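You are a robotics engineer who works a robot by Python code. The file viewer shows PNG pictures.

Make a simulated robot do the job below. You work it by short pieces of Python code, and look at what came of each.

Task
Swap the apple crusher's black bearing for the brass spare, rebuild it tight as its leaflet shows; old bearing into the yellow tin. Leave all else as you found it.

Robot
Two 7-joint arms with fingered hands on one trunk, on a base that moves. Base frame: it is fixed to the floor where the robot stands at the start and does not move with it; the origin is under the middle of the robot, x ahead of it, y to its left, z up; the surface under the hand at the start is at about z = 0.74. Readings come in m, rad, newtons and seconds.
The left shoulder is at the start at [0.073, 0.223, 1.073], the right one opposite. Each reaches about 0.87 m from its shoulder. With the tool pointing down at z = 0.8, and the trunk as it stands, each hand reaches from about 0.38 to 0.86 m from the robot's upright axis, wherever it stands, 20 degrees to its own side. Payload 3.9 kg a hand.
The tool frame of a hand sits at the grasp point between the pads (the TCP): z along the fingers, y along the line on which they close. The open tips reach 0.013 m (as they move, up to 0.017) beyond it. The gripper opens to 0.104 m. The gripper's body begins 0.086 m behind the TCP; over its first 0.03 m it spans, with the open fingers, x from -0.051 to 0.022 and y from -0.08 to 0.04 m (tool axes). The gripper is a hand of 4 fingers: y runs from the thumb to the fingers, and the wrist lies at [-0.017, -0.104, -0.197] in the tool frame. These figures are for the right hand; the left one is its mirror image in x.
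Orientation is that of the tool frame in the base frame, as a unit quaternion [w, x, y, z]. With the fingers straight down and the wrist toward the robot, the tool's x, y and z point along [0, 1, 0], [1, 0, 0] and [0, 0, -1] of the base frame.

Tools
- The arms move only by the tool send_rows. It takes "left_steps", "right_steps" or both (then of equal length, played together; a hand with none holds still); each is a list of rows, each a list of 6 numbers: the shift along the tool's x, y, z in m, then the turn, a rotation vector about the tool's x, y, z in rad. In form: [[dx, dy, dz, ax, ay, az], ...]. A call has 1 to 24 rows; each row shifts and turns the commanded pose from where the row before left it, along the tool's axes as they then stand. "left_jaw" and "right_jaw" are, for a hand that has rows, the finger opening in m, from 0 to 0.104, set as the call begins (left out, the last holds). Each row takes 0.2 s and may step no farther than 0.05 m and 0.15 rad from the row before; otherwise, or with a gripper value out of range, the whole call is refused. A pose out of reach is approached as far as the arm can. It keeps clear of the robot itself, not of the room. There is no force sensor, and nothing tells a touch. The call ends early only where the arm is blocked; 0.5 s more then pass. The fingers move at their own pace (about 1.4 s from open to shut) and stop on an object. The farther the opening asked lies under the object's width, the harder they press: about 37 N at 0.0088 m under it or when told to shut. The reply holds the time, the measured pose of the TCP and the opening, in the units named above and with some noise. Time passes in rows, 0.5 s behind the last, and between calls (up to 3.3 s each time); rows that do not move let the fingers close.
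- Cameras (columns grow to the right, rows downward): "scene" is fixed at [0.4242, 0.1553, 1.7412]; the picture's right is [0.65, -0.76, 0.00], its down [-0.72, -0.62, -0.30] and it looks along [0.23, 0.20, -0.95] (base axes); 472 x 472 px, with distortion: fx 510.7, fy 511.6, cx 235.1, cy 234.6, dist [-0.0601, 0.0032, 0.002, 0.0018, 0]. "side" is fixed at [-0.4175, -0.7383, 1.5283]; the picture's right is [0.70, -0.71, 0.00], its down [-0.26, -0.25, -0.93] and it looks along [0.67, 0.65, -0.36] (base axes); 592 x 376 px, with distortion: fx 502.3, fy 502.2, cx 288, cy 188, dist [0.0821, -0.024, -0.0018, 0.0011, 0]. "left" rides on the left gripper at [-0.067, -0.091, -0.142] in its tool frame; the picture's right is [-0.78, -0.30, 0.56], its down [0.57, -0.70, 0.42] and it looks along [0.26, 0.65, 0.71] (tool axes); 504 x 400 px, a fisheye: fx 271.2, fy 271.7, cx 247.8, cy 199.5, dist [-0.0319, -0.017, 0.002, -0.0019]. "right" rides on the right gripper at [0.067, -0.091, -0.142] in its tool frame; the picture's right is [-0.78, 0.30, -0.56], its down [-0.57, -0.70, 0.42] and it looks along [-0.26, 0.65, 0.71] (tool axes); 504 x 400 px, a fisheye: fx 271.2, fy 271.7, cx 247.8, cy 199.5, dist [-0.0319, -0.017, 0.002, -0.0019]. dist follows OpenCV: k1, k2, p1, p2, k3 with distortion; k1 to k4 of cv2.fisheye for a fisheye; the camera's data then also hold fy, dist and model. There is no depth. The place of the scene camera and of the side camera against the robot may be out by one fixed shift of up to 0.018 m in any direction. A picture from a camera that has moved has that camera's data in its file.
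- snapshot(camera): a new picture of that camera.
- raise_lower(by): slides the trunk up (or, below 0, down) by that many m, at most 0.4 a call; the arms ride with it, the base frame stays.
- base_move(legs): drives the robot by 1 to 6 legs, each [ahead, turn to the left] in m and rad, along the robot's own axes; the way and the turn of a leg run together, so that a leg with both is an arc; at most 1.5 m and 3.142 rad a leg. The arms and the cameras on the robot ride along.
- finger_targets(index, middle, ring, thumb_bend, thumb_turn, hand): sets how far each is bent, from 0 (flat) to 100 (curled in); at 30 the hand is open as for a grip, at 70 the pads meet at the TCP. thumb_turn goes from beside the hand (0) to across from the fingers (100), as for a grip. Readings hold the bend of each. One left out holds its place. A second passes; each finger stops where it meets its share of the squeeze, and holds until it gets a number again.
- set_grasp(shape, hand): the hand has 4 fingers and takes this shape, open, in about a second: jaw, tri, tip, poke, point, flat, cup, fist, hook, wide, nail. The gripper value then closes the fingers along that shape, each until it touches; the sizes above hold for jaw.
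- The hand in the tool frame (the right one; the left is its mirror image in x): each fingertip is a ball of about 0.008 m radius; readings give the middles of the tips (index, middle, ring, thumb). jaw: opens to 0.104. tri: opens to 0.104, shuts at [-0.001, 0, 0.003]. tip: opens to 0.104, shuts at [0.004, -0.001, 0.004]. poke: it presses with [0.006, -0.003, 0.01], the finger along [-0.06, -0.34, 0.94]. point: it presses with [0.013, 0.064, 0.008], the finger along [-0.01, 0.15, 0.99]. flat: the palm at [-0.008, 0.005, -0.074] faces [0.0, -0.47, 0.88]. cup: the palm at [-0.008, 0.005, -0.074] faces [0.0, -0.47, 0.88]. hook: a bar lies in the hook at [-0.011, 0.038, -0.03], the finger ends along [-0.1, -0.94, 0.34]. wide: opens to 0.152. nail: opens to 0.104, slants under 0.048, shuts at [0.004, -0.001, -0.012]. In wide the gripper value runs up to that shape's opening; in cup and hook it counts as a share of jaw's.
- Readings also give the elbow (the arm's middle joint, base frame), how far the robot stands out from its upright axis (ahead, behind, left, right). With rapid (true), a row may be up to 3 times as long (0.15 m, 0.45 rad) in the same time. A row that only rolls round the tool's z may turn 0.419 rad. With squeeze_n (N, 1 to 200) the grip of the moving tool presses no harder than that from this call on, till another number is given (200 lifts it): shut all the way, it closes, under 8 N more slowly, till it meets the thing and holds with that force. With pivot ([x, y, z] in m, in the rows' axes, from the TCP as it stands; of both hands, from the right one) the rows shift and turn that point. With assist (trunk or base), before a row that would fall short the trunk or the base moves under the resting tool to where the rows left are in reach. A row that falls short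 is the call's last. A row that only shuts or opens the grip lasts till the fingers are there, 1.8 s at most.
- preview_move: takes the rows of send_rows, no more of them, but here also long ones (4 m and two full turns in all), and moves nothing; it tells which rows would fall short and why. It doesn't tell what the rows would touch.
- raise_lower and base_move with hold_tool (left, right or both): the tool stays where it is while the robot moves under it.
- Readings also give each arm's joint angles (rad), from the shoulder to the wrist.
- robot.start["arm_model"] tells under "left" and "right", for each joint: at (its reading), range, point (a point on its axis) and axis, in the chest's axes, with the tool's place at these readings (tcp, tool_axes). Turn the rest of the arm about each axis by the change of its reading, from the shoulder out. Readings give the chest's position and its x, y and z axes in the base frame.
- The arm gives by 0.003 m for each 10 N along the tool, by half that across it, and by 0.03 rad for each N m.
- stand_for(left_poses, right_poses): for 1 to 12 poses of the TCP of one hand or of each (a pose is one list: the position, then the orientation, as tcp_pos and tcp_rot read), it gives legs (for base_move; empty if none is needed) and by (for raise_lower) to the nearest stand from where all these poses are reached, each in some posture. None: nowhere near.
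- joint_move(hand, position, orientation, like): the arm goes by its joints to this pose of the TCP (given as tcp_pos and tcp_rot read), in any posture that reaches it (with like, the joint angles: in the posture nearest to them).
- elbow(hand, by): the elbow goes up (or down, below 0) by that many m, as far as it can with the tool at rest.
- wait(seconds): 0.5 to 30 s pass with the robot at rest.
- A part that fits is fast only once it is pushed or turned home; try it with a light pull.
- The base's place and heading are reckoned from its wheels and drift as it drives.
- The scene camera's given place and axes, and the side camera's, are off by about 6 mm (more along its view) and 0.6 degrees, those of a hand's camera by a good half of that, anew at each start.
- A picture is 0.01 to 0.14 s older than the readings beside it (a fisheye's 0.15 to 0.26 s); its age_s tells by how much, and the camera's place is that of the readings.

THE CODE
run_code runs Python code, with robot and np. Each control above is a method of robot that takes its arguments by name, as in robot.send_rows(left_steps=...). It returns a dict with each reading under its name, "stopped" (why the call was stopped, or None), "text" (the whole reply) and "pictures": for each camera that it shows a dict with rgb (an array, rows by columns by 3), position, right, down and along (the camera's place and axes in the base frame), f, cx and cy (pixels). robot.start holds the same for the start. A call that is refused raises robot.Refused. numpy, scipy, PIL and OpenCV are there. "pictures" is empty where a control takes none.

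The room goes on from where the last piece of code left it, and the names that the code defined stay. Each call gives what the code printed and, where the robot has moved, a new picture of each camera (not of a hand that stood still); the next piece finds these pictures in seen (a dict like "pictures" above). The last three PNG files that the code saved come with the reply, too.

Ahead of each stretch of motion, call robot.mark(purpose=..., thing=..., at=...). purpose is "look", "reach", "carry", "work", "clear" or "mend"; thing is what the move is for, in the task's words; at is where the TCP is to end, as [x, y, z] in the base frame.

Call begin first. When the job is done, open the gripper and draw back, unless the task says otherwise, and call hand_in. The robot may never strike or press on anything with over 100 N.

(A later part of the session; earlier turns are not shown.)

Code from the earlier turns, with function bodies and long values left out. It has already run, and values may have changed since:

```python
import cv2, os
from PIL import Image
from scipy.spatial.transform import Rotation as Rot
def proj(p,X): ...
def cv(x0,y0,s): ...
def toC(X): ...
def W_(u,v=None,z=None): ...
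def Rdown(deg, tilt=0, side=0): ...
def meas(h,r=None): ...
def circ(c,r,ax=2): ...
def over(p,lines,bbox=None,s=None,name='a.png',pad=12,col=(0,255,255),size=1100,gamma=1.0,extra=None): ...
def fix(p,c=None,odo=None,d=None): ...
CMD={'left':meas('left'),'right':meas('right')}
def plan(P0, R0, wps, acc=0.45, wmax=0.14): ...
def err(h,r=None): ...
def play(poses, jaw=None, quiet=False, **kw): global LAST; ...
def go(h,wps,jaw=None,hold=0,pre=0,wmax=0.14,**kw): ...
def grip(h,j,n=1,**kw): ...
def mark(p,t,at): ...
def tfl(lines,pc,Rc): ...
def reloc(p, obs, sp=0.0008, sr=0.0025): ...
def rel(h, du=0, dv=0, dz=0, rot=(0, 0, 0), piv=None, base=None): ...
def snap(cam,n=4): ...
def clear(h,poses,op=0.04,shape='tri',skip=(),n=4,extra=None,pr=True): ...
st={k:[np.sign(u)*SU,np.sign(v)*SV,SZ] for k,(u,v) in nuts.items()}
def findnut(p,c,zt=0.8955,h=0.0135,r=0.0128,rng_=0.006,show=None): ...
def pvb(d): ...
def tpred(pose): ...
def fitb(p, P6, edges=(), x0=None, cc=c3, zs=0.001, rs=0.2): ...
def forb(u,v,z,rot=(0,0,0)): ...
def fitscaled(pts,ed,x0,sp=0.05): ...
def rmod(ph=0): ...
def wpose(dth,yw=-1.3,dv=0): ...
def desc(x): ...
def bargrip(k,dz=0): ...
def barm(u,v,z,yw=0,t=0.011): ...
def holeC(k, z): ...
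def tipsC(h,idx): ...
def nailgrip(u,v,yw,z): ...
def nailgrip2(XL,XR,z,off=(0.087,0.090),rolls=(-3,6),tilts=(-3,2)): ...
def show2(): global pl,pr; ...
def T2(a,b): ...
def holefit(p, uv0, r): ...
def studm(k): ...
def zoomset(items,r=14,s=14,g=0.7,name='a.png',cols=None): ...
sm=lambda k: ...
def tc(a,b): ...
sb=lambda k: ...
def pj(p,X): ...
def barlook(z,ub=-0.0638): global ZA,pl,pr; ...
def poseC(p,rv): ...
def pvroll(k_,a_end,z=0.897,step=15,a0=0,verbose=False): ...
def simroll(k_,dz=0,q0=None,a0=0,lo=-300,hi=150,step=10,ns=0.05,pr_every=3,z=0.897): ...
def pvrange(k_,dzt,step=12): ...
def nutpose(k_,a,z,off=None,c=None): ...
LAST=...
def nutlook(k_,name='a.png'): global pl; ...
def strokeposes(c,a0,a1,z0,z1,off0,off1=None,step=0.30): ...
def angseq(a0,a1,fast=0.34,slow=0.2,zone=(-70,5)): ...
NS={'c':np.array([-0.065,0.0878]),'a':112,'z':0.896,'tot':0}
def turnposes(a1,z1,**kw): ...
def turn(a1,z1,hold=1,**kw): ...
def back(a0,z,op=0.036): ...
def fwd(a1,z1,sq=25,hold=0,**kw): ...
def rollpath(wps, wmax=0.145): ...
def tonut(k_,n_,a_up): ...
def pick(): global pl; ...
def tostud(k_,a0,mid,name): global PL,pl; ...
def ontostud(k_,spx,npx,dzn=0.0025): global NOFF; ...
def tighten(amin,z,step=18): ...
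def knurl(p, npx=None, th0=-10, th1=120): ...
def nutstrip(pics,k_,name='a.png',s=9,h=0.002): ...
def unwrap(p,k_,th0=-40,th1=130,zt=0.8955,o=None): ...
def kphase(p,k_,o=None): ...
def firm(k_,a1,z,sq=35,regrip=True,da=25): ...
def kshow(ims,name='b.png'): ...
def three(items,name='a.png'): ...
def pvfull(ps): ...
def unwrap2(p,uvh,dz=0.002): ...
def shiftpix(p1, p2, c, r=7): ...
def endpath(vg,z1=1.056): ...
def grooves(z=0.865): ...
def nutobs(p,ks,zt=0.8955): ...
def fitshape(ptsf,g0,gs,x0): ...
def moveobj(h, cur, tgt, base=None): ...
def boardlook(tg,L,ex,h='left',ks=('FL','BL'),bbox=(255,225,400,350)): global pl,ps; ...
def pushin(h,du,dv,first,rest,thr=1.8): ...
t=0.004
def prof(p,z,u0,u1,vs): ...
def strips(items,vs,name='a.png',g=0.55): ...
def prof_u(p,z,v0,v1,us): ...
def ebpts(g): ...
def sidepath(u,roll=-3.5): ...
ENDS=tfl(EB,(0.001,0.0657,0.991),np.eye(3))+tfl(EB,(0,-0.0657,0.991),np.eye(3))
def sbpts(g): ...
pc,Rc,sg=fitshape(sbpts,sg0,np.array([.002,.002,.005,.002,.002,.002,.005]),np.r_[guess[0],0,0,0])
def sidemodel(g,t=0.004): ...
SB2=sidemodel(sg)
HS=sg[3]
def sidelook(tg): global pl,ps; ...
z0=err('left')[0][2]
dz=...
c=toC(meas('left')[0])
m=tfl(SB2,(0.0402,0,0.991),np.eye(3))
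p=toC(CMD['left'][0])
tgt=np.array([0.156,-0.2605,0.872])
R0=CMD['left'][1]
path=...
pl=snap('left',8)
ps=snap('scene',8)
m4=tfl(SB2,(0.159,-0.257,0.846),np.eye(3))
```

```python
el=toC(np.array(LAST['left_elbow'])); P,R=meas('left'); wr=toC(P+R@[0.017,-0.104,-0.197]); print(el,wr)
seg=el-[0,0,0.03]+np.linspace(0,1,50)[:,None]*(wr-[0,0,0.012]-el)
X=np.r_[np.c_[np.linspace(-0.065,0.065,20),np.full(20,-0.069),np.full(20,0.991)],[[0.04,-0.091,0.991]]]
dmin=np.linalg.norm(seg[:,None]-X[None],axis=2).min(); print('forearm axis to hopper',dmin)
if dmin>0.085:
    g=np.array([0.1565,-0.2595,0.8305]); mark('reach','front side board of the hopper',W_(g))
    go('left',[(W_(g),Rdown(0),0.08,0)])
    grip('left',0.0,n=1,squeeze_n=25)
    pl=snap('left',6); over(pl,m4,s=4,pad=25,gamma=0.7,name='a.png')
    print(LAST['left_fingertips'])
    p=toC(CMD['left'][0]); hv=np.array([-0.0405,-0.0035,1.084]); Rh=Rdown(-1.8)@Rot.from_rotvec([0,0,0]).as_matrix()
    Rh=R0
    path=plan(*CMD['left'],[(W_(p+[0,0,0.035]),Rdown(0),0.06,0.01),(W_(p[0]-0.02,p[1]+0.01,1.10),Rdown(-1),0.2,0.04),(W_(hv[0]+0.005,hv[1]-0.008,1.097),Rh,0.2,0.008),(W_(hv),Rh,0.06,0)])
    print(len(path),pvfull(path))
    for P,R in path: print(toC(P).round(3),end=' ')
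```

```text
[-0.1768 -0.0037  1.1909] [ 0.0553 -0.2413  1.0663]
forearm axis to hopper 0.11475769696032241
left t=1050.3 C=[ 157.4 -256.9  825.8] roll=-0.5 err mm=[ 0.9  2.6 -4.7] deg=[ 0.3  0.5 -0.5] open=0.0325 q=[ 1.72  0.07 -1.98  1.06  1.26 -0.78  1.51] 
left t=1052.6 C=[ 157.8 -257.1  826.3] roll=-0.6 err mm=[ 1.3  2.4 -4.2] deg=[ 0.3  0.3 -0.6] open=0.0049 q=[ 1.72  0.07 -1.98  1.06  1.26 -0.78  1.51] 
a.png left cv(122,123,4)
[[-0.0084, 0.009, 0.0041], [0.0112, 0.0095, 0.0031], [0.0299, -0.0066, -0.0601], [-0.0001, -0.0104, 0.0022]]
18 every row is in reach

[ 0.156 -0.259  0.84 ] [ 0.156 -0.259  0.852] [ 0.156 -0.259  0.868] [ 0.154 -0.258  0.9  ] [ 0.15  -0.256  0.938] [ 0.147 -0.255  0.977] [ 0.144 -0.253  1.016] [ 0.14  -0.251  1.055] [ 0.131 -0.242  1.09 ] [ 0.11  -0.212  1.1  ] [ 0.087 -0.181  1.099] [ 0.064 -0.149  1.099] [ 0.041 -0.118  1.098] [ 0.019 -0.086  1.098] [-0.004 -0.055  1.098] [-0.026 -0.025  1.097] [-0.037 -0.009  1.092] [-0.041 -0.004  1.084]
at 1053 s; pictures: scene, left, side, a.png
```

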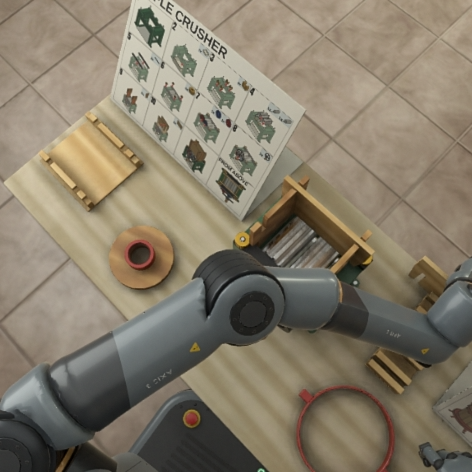

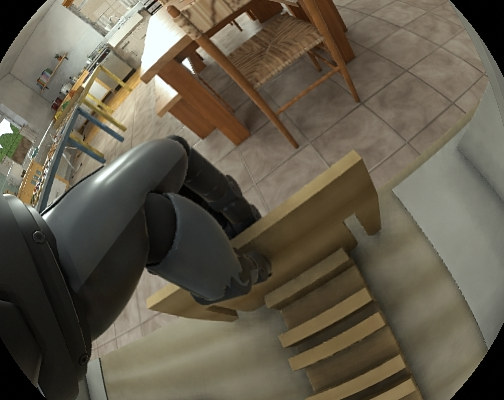

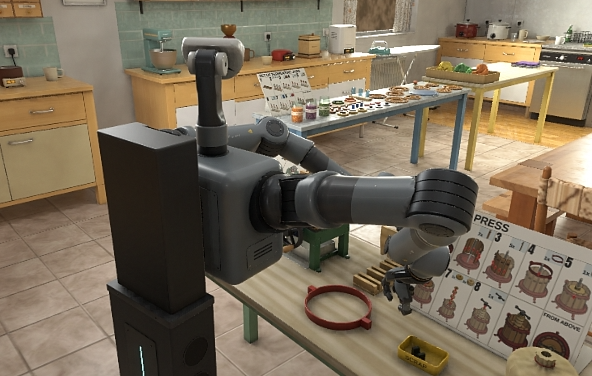

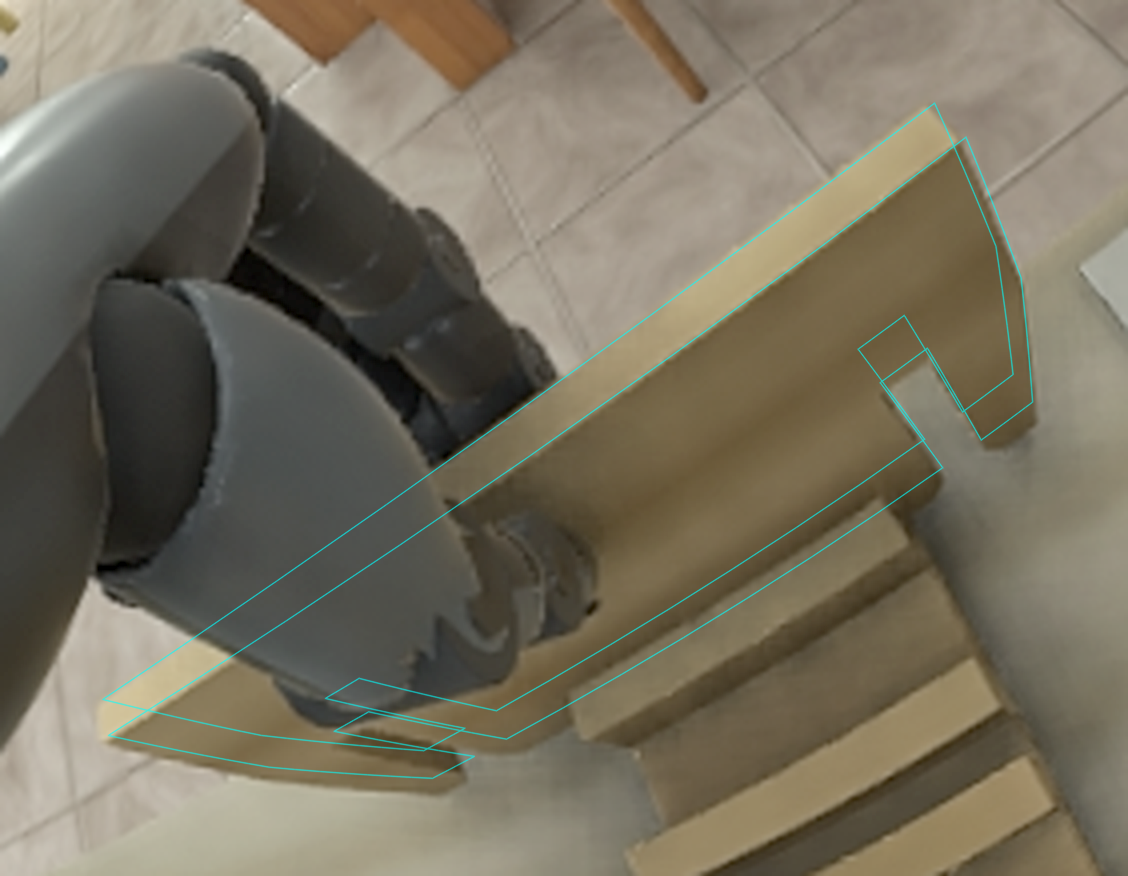

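```python
mark('carry','front side board of the hopper',W_(hv))
play({'left':path+path[-1:]*2})
c=toC(meas('left')[0])
pl=snap('left',12); ps=snap('scene',10)
over(pl,[],bbox=(310,140,410,270),s=8,gamma=0.8,name='a.png')
over(pl,[],bbox=(140,275,310,350),s=7,gamma=0.8,name='b.png')
guess=(c+[-0.001,0.0015,0.02],np.eye(3))
over(ps,tfl(SB2,*guess),s=5,pad=25,gamma=0.7,name='c.png')
```

```text
left t=1056.8 C=[ -37.6   -2.4 1082.3] roll=-1.9 err mm=[ 2.9  1.1 -1.7] deg=[-0.   0.1 -0.2] open=0.0048 q=[ 2.17  1.48 -1.86  2.44  1.32 -1.02  1.31] 
a.png left cv(310,140,8)
b.png left cv(140,275,7)
c.png scene cv(225,153,5)
at 1057 s; pictures: scene, left, side, a.png, b.png, c.png
```

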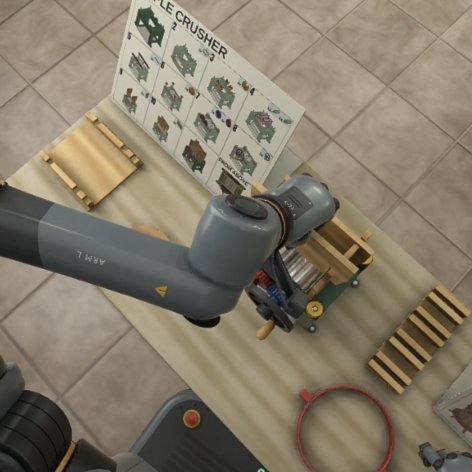

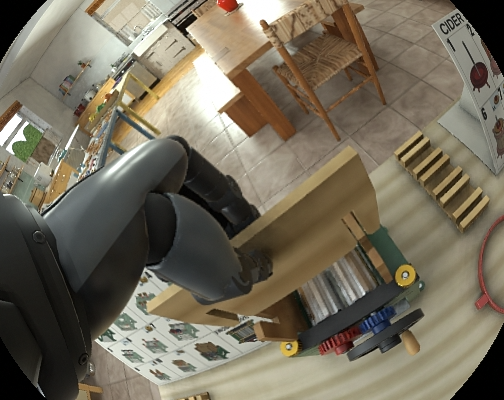

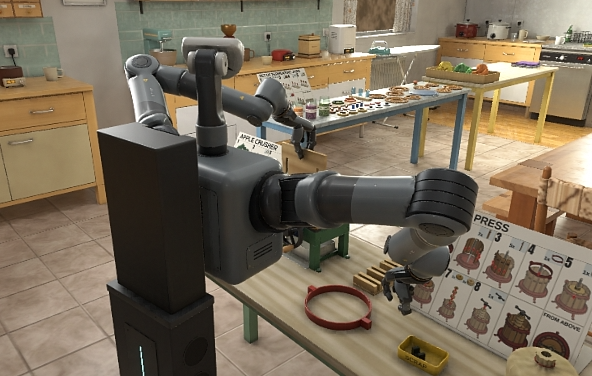

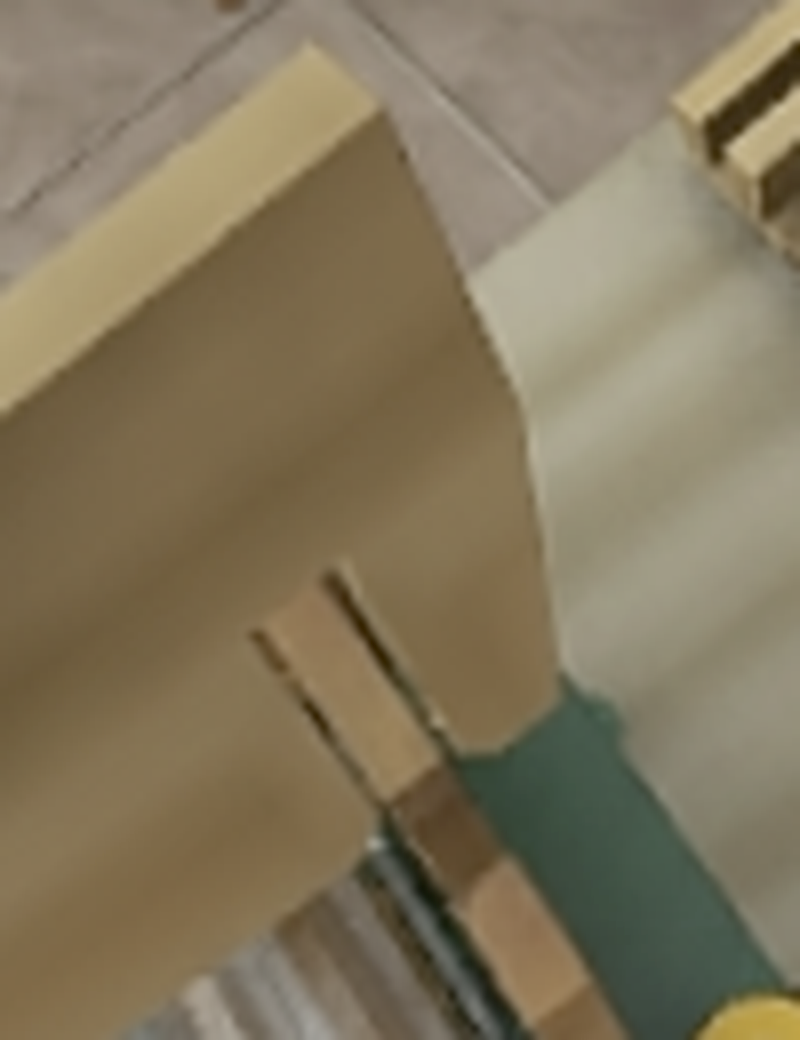

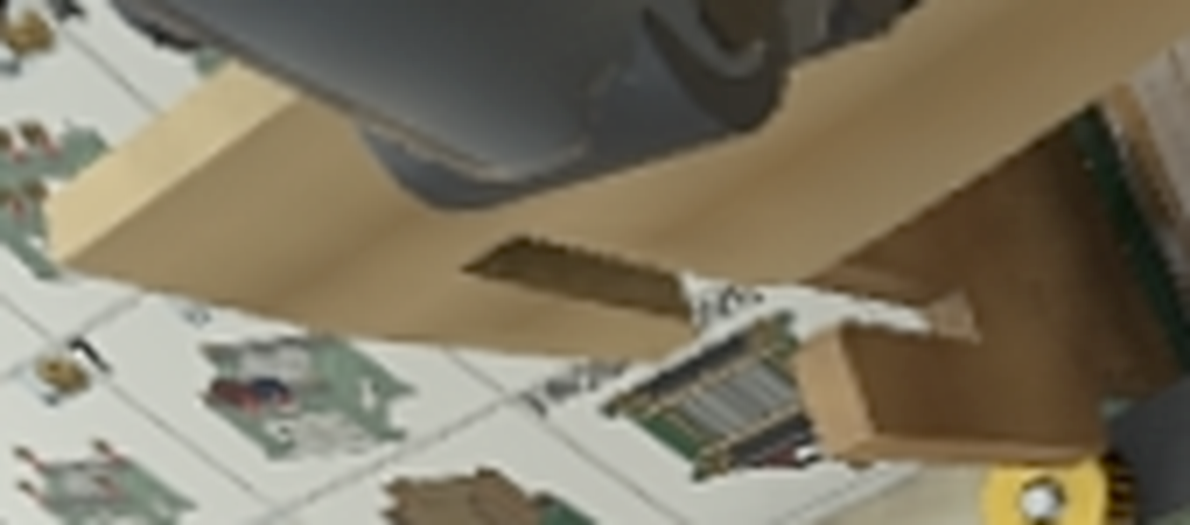

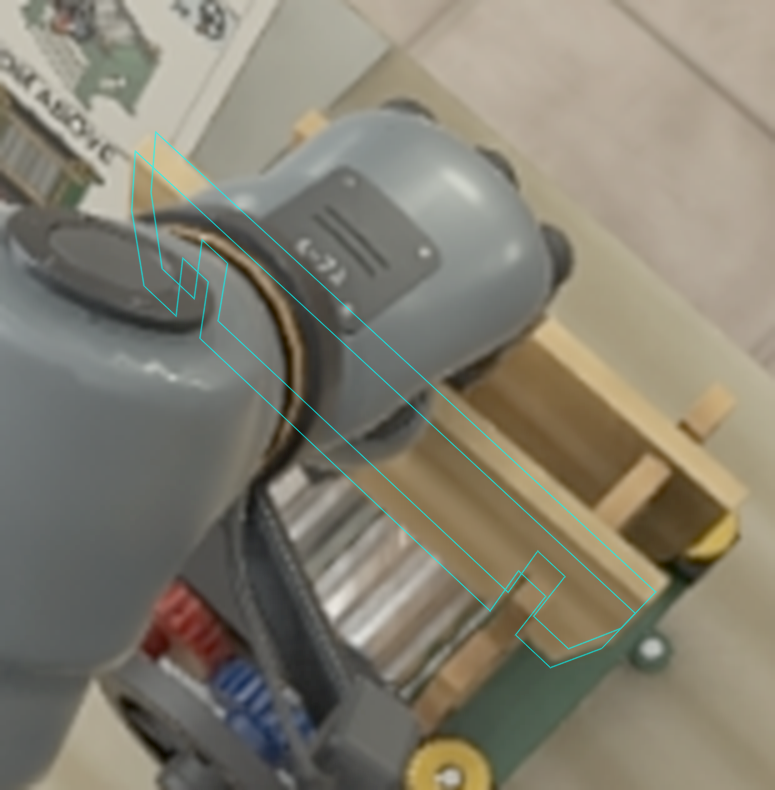

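```python
A=cv(310,140,8);B=cv(140,275,7);Cs=cv(225,153,5)
reloc(pl,nutobs(pl,('FR',))+[(pj(pl,np.array([*st['FL'][:2],0.8955]))*0+pj(pl,findnut(pl,st['FL'][:2])[0]),np.array([*st['FL'][:2],0.8955]))],sp=0.001,sr=0.003)
def sbpts(g):
    L_,Lb,zk,H_,vi,vo,zs=g
    return [(pl,A(312,40),(t,-L_,0)),(pl,A(385,106),(-t,-L_,0)),(pl,A(522,405),(-t,-L_,-zk)),(pl,A(563,700),(-t,-Lb,-H_)),(pl,A(245,630),(-t,-vi,-zs)),(pl,A(345,560),(-t,-vo,-zs)),
            (pl,B(43,205),(t,L_,0)),(pl,B(55,264),(-t,L_,0)),(pl,B(650,362),(-t,Lb,-H_)),(pl,B(460,270),(-t,vo,-zs)),(pl,B(520,236),(-t,vi,-zs)),
            (ps,Cs(670,580),(t,-L_,0)),(ps,Cs(648,602),(-t,-L_,0)),(ps,Cs(555,660),(-t,-Lb,-H_)),(ps,Cs(155,131),(t,L_,0)),(ps,Cs(133,152),(-t,L_,0))]
pc,Rc,sg2=fitshape(sbpts,sg,np.array([.0005,.0005,.001,.0007,.0005,.0005,.001]),np.r_[guess[0],0,0,0])
print('bottom',pc+Rc@[0,0,-sg[3]])
m=tfl(SB2,pc,Rc)
over(pl,m,extra=ENDS+circ(np.array([*st['FR'][:2],0.8955]),0.013)+circ(np.array([*st['FL'][:2],0.8955]),0.013),bbox=(140,140,430,370),s=4,gamma=0.8,name='a.png')
```

```text
left FR [ 1.  -0.2] 0.63
reloc [ 0.0002  0.0004  0.0001 -0.0005 -0.0012 -0.0019] [ 0.1  0.3 -0.  -0.3]
pos [ -37.5   -0.8 1102.2] rot [0.1 0.9 1.5] shape [91.6 83.6 43.8 95.7 60.5 70.9 44.5] 
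sd [0.3 0.3 0.4] [0.2 0.2 0.2] 
res [ 0.7  0.3 -0.5 -0.7 -0.2  0.2 -0.2 -0.6  0.4  0.5 -0.4 -0.1  0.5 -0.4 -0.1  0.  -0.1  0.6 -0.2 -0.  -0.  -0.5 -0.7  0.4 -0.4  0.3 -0.4  0.2 -0.5  0.3 -0.3
  0.1]
bottom [-0.0389 -0.0007  1.0072]
a.png left cv(140,140,4)
at 1057 s; pictures: a.png
```

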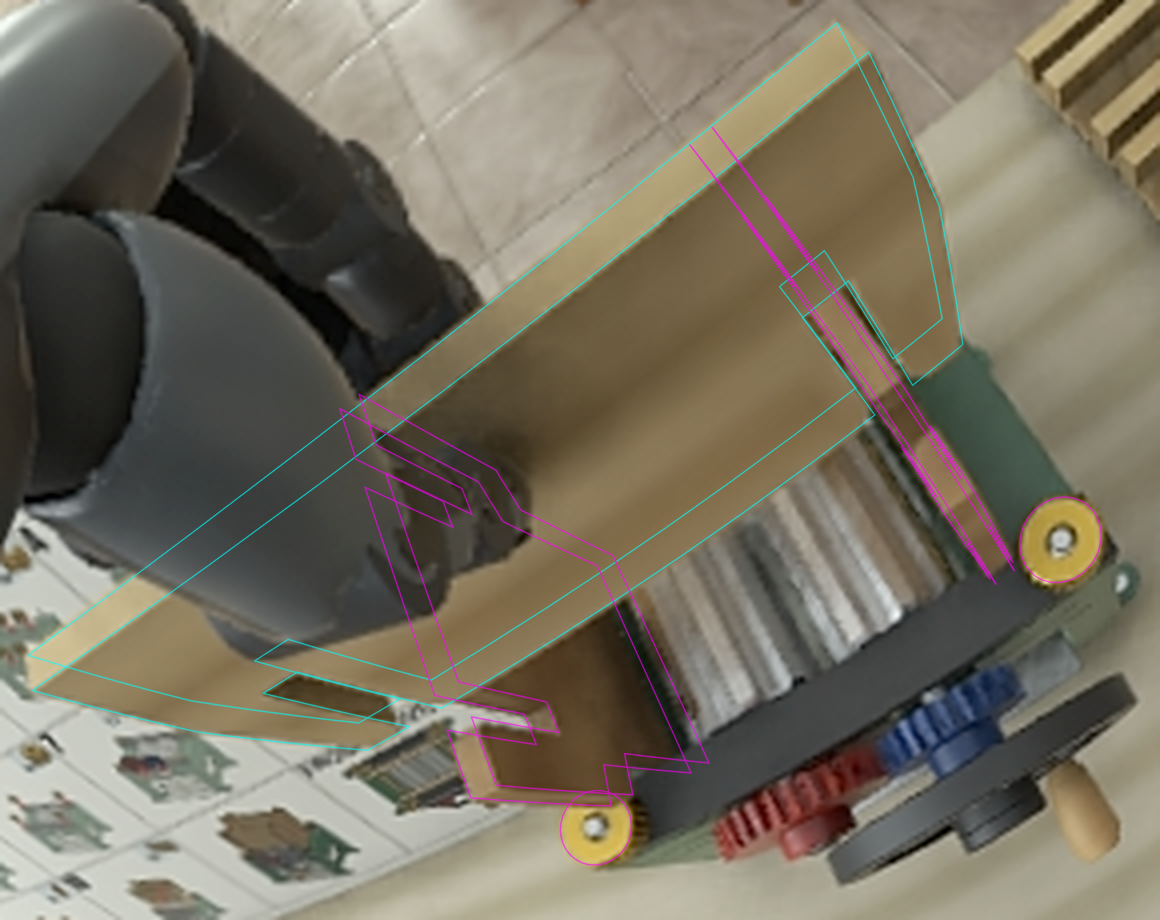

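```python
tg=(np.array([-0.0388,0.0,0.997+HS]),np.eye(3))
P2,R2=moveobj('left',(pc,Rc),tg)
mark('carry','front side board of the hopper',P2-[0,0,0.101])
z0=err('left')[0][2]
go('left',[(P2,R2,0.03,0.001),(P2-[0,0,0.016],R2,0.02,0)])
dz=err('left')[0][2]-z0; print(dz)
if dz<2.3:
    go('left',[(*rel('left',0,0,-78),0.06,0.002),(*rel('left',0,0,-88),0.025,0)],hold=1)
    print(err('left')[0][2]-z0)
pl=snap('left',12); ps=snap('scene',10); m=tfl(SB2,(-0.0388,0,0.991),np.eye(3))
over(pl,m,extra=ENDS,s=4,pad=25,gamma=0.8,name='a.png')
over(pl,[],bbox=(300,140,400,240),s=9,gamma=0.8,name='b.png')
```

```text
left t=1058.3 C=[ -38.4   -1.  1056.3] roll=-3.4 err mm=[ 3.2  1.6 -1.4] deg=[ 0.5  0.3 -0.3] open=0.0047 q=[ 2.11  1.49 -1.88  2.47  1.2  -0.98  1.34] 
0.2706138043662154
left t=1060.4 C=[-38.9  -1.6 971.4] roll=-3.4 err mm=[2.7 1.1 1.7] deg=[ 0.3  0.2 -0.3] open=0.0047 q=[ 1.9   1.42 -1.99  2.48  0.82 -0.91  1.54] 
3.370613804366207
a.png left cv(122,120,4)
b.png left cv(300,140,9)
at 1060 s; pictures: scene, left, side, a.png, b.png
```

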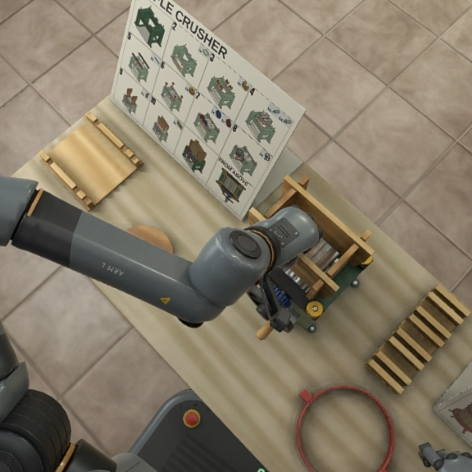

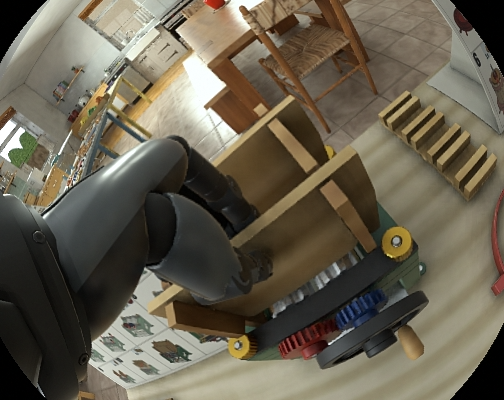

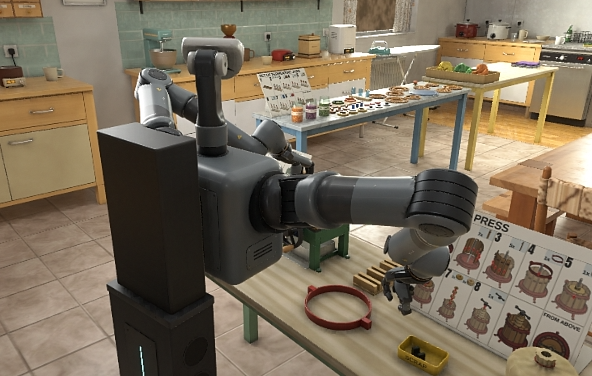

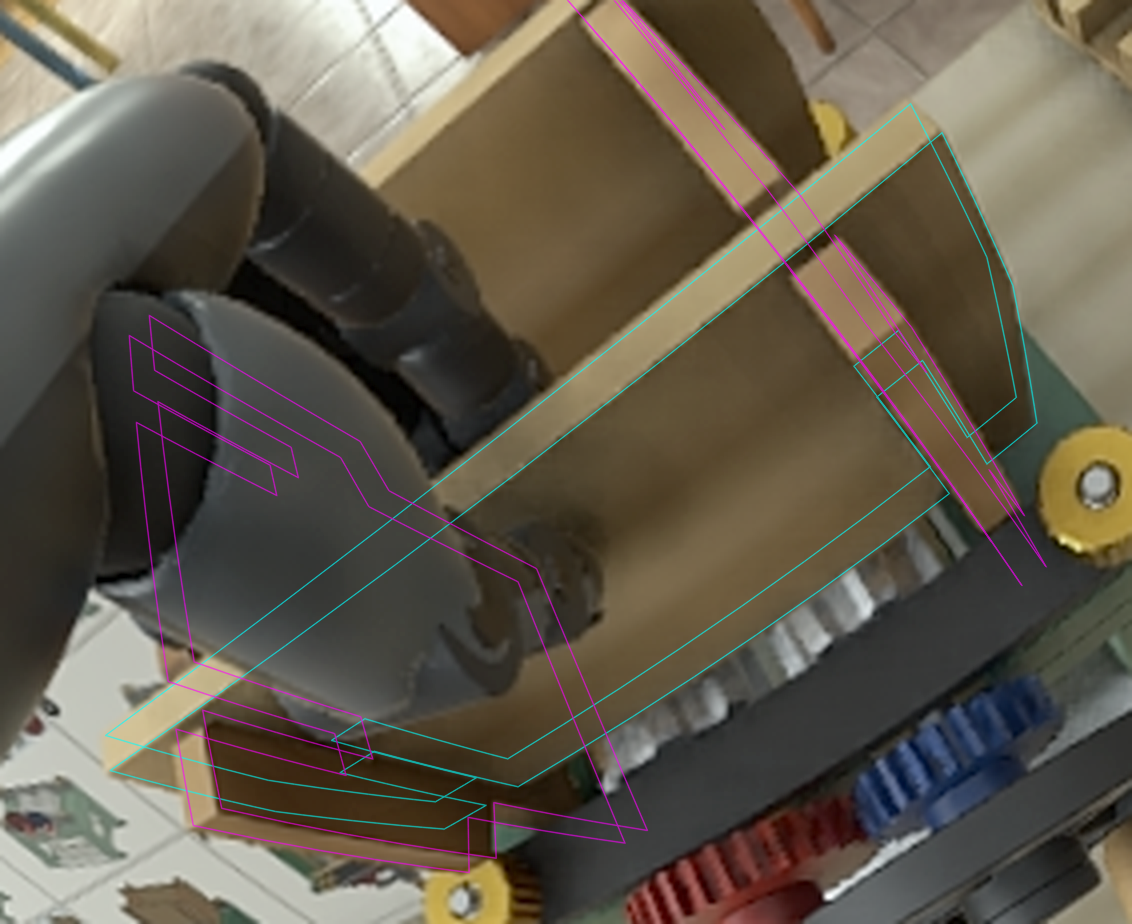

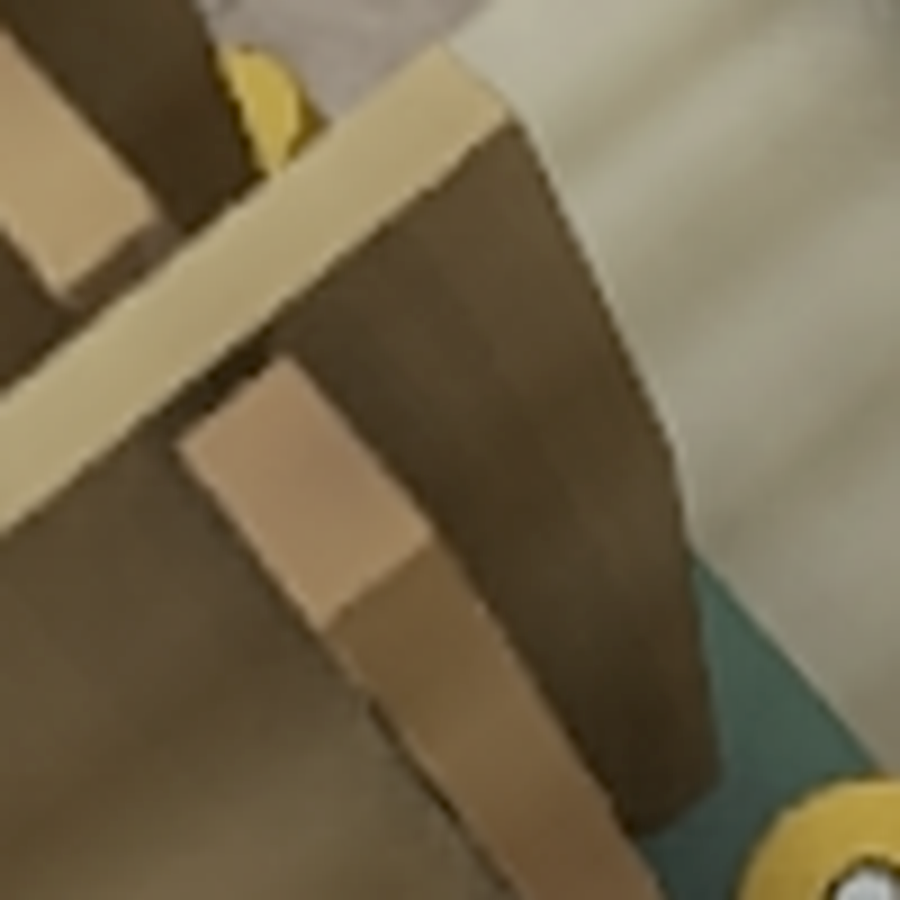

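```python
p=toC(CMD['left'][0]); R0=CMD['left'][1]
endL=np.array([-0.10,0.36,1.06])
pL=plan(*CMD['left'],[(W_(p+[0,0,0.07]),R0,0.10,0.02),(W_(-0.05,0.15,1.075),Rdown(0),0.2,0.05),(W_(endL),Rdown(10),0.2,0)])
pr0_=toC(CMD['right'][0]); endR=np.array([-0.12,-0.47,0.95])
pR=plan(*CMD['right'],[(W_(pr0_+[0,0,0.05]),CMD['right'][1],0.1,0.03),(W_(endR),Rdown(40),0.12,0)])
pvb({'left':pL,'right':pR})
clear('left',pL,0.06,'tri',skip=('racksides',)); clear('right',pR,0.06,'nail',skip=('racksides',))
```

```text
14 rows: right hand would fall short: row 6, 7 (row 6: joint 4, 5 at its end (1 is at the shoulder); short by 0.01 m and 0.035 rad; another posture of the arm reaches the last pose; with assist the robot looks for a place from which the rows are in reach)
left 
clear: wheel 59mm(row 0, z3) | red 76mm(row 0, z3) | rollR 83mm(row 0, z4) | blue 84mm(row 0, z3)
clear: hoop 39mm(row 0, z4) | table 55mm(row 0, z4) | pleaf 65mm(row 0, z4) | frame 274mm(row 0, z-50)
at 1060 s; pictures: scene, side
```

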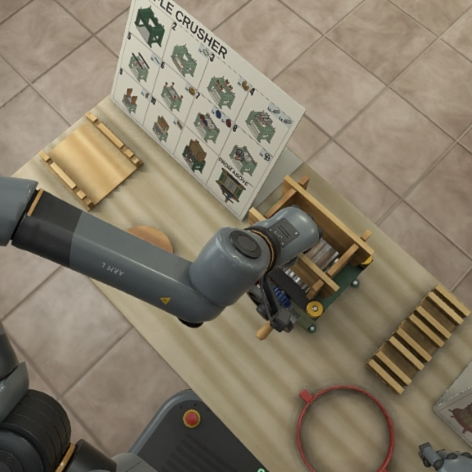

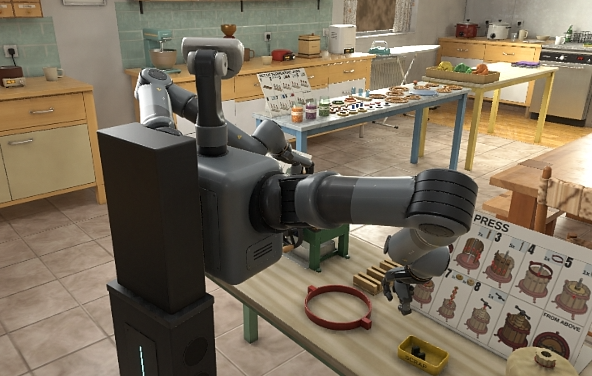

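```python
for e_,ro in [((-0.095,-0.45,0.90),60),((-0.08,-0.43,0.92),60),((-0.09,-0.48,0.93),60)]:
    pR=plan(*CMD['right'],[(W_(e_),Rdown(ro),0.1,0)]); print(e_); pvb({'right':pR}); clear('right',pR,0.06,'nail',skip=('racksides',))
for e_,ro in [((-0.10,0.36,1.06),10),((-0.07,0.33,1.06),0),((-0.08,0.30,1.06),-30)]:
    pL=plan(*CMD['left'],[(W_(p+[0,0,0.07]),R0,0.10,0.02),(W_(-0.045,0.15,1.07),Rdown(ro/2),0.2,0.05),(W_(e_),Rdown(ro),0.2,0)]); print(e_,pvfull(pL)); clear('left',pL[4:],0.06,'tri',skip=('racksides',))
```

```text
(-0.095, -0.45, 0.9)
6 rows: every row is in reach
right 
clear: hoop 39mm(row 0, z4) | table 55mm(row 0, z4) | pleaf 63mm(row 0, z4) | frame 277mm(row 0, z-50)
(-0.08, -0.43, 0.92)
7 rows: every row is in reach
right 
clear: hoop 39mm(row 0, z4) | table 55mm(row 0, z4) | pleaf 62mm(row 0, z4) | frame 275mm(row 0, z-50)
(-0.09, -0.48, 0.93)
8 rows: every row is in reach
right 
clear: hoop 39mm(row 0, z4) | table 54mm(row 0, z4) | pleaf 63mm(row 0, z4) | frame 279mm(row 0, z-50)
(-0.1, 0.36, 1.06) every row is in reach

clear: wheel 138mm(row 0, z3) | red 143mm(row 0, z3) | leaf 147mm(row 1, z4) | rollL 151mm(row 0, z4)
(-0.07, 0.33, 1.06) every row is in reach

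clear: wheel 139mm(row 0, z3) | red 144mm(row 0, z3) | leaf 146mm(row 2, z4) | rollL 151mm(row 0, z4)
(-0.08, 0.3, 1.06) every row is in reach

clear: wheel 134mm(row 0, z3) | red 141mm(row 0, z3) | leaf 145mm(row 2, z4) | rollL 148mm(row 0, z4)
at 1060 s; pictures: scene, side
```

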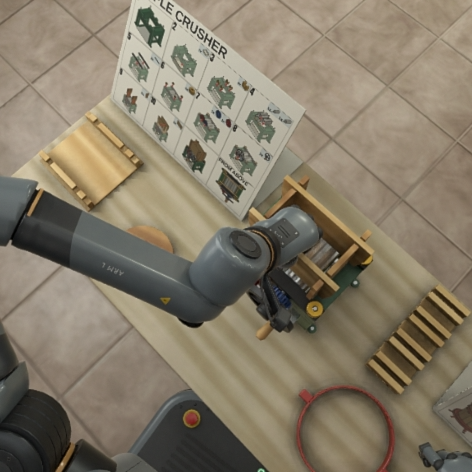

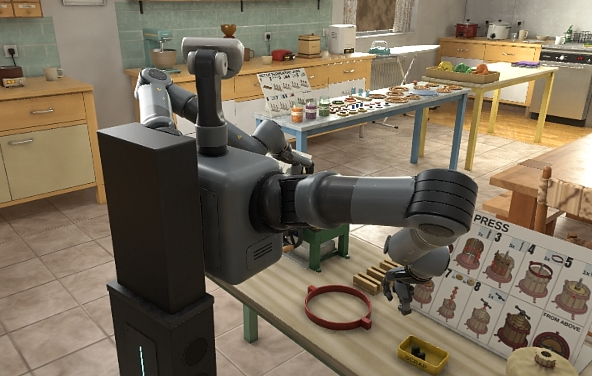

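```python
eL=(-0.08,0.30,1.06); eR=(-0.09,-0.465,0.92)
pL=plan(*CMD['left'],[(W_(p+[0,0,0.07]),R0,0.10,0.02),(W_(-0.045,0.15,1.07),Rdown(-15),0.2,0.05),(W_(eL),Rdown(-30),0.2,0)])
pR=plan(*CMD['right'],[(W_(eR),Rdown(60),0.08,0)])
pvb({'left':pL,'right':pR})
mark('clear','rebuilt apple crusher',W_(eL))
grip('left',0.045,n=3)
play({'left':pL+pL[-1:],'right':pR},{'right':0.045})
ps=snap('scene',12); pd=snap('side',8); pl=snap('left',8); pr=snap('right',8)
s0=robot.start['pictures']['scene']['rgb']; d0=robot.start['pictures']['side']['rgb']
Image.fromarray(np.hstack([cv2.resize(s0,None,fx=1.7,fy=1.7,interpolation=cv2.INTER_LANCZOS4),cv2.resize(ps['rgb'],None,fx=1.7,fy=1.7,interpolation=cv2.INTER_LANCZOS4)])).save('a.png')
cr=lambda im:cv2.resize(im[160:350,225:395],None,fx=4.5,fy=4.5,interpolation=cv2.INTER_LANCZOS4)
Image.fromarray(np.hstack([cr(s0),cr(ps['rgb'])])).save('b.png')
Image.fromarray(np.vstack([cv2.resize(d0[120:376,200:592],None,fx=2.6,fy=2.6,interpolation=cv2.INTER_LANCZOS4),cv2.resize(pd['rgb'][120:376,200:592],None,fx=2.6,fy=2.6,interpolation=cv2.INTER_LANCZOS4)])).save('c.png')
```

```text
13 rows: every row is in reach
left 
left t=1062.4 C=[-38.7   0.4 969.2] roll=-3.4 err mm=[ 2.9  3.1 -0.5] deg=[ 0.3  0.2 -0.3] open=0.0453 q=[ 1.89  1.42 -1.99  2.48  0.81 -0.91  1.54] 
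left t=1066.0 C=[ -75.8  302.9 1059.6] roll=-30.4 err mm=[ 4.2  2.9 -0.4] deg=[ 0.1 -0.1 -0.4] open=0.0453 q=[ 1.97  1.97 -1.84  1.9   2.16 -1.05 -0.5 ] 
right t=1066.0 C=[ -92.1 -464.5  920.1] roll=59.8 err mm=[-2.1  0.5  0.1] deg=[ 0.1 -0.2 -0.2] open=0.0444 q=[ 1.5   2.3  -1.75  2.46  2.11 -0.72 -0.73]
at 1066 s; pictures: scene, right, left, side, a.png, b.png, c.png
```

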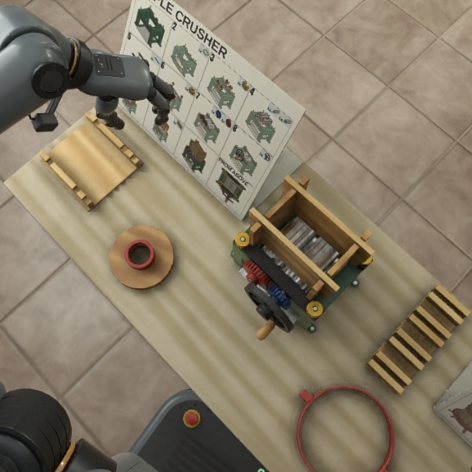

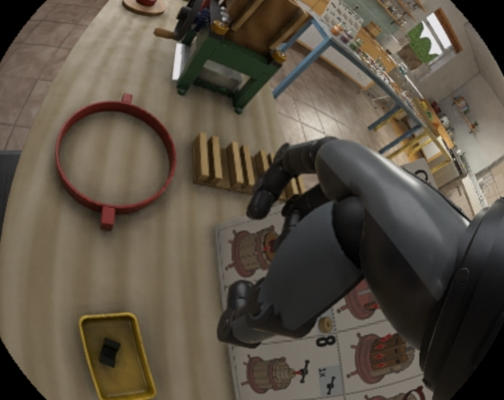

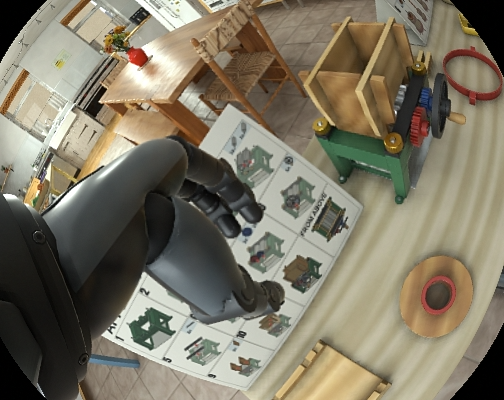

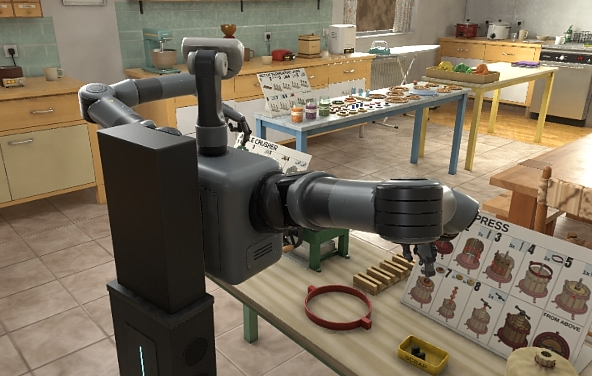

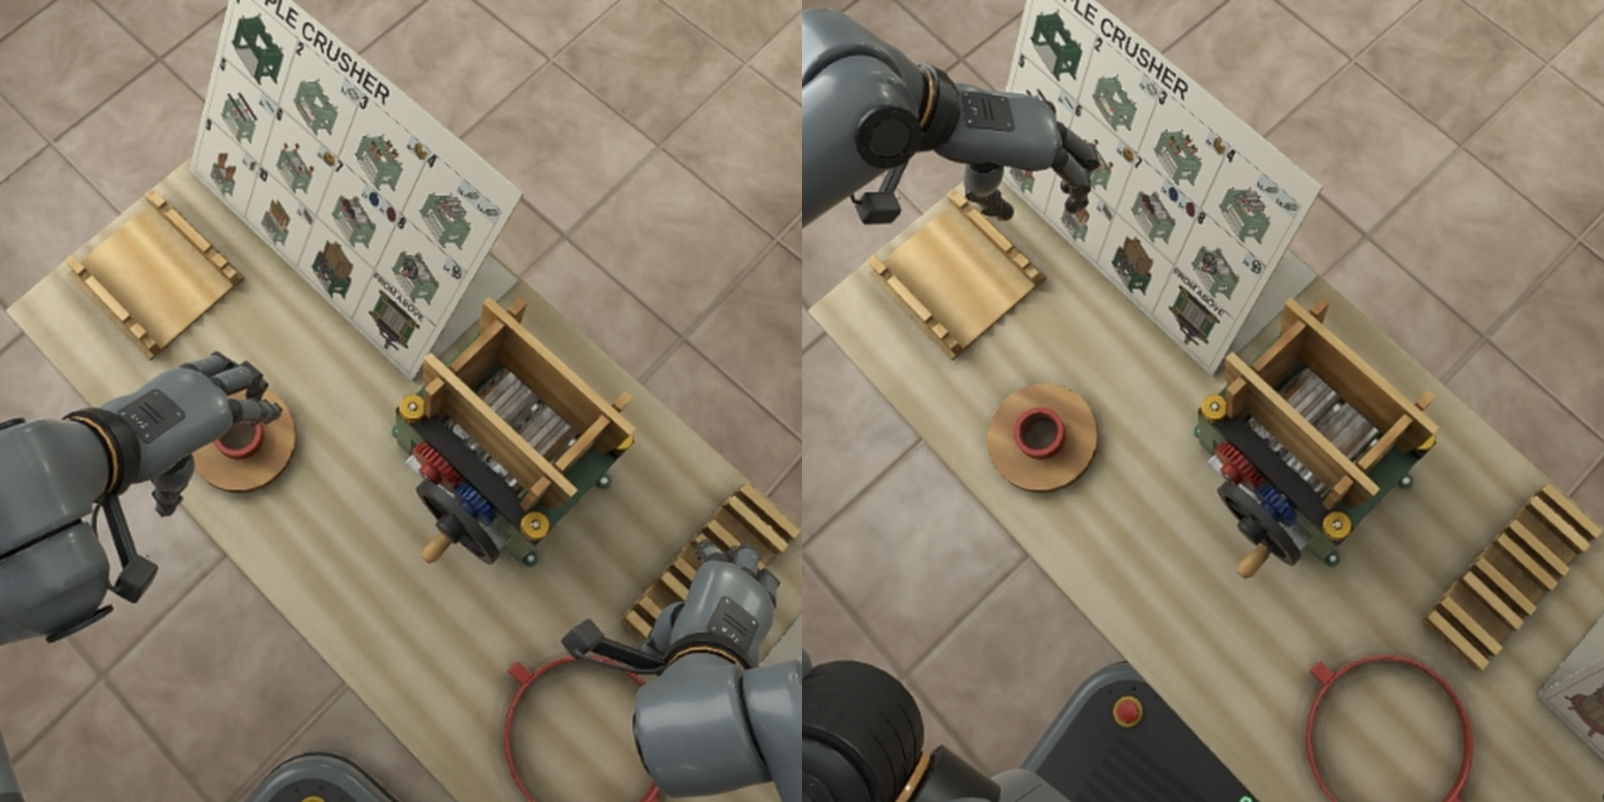

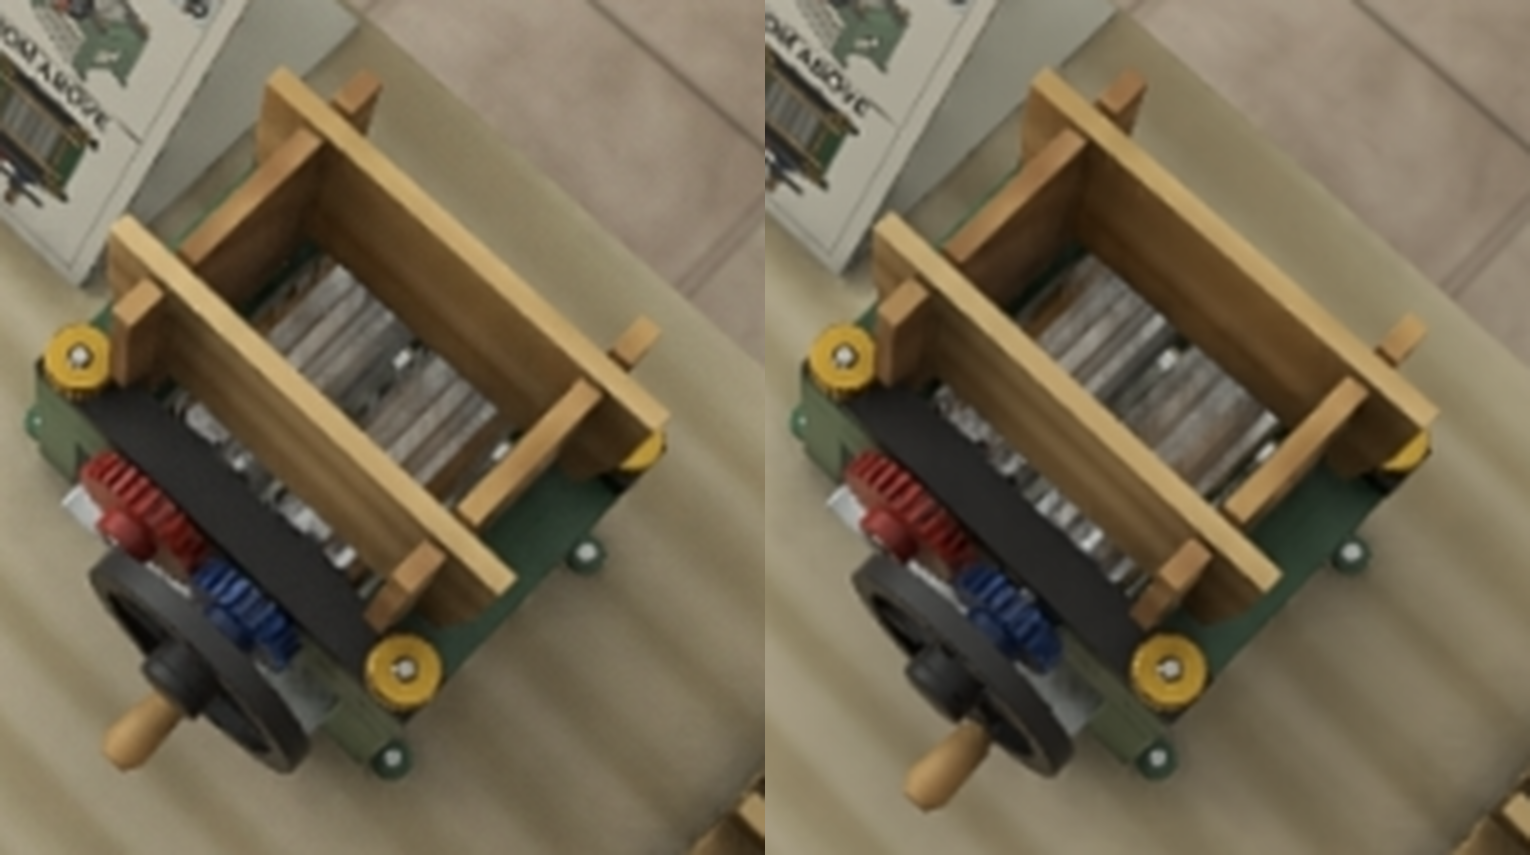

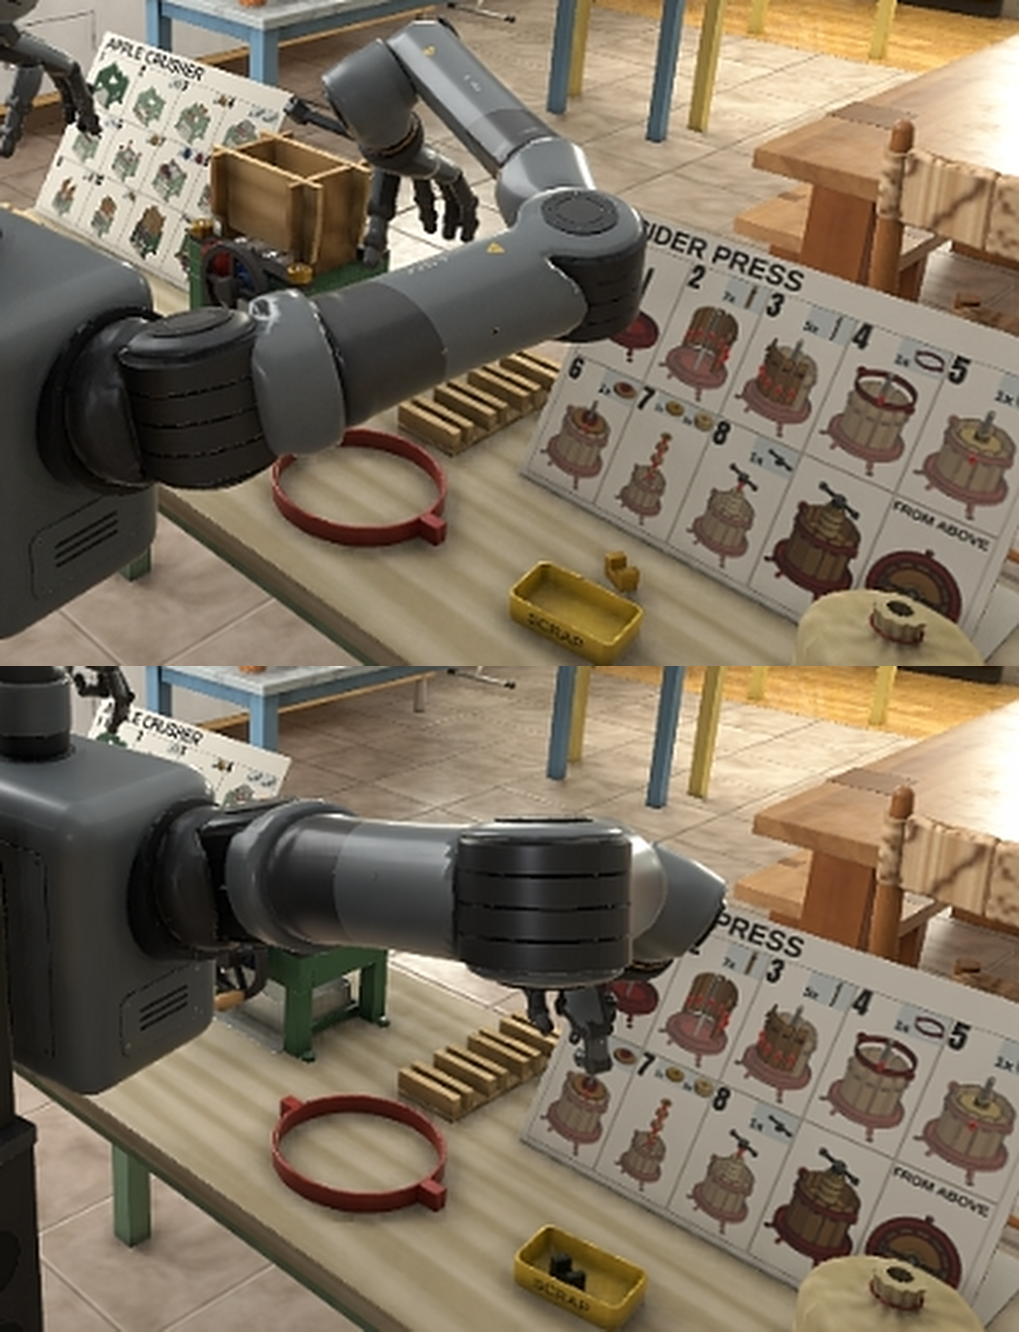

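```python
q=fix(ps); cb=cv(225,160,4.5)
def onu(uv,u):
    from scipy.optimize import least_squares
    s=least_squares(lambda x:proj(q,W_(np.array([u,x[0],x[1]])))[0]-uv,[0,0.86],x_scale=0.01); return s.x
hub=onu(cb(172,688),-0.122)
for n,uv in [('start',cb(122,752)),('now',cb(925-765,792))]:
    for u_ in (-0.150,-0.157,-0.164):
        h_=onu(uv,u_)-hub; print(n,u_,h_.round(3),round(np.hypot(*h_),3),round(np.degrees(np.arctan2(h_[1],h_[0]))))
over(pr,[],bbox=(60,290,180,400),s=6,gamma=0.7,name='a.png')
over(pl,[],bbox=(295,5,480,210),s=5,gamma=0.8,name='b.png')
```

```text
start -0.15 [-0.001 -0.039] 0.039 -92
start -0.157 [-0.006  0.029] 0.029 101
start -0.164 [-0.01   0.097] 0.097 96
now -0.15 [-0.023 -0.044] 0.05 -118
now -0.157 [-0.026  0.024] 0.036 137
now -0.164 [-0.029  0.093] 0.097 108
a.png right cv(60,290,6)
b.png left cv(295,5,5)
at 1066 s; pictures: a.png, b.png
```

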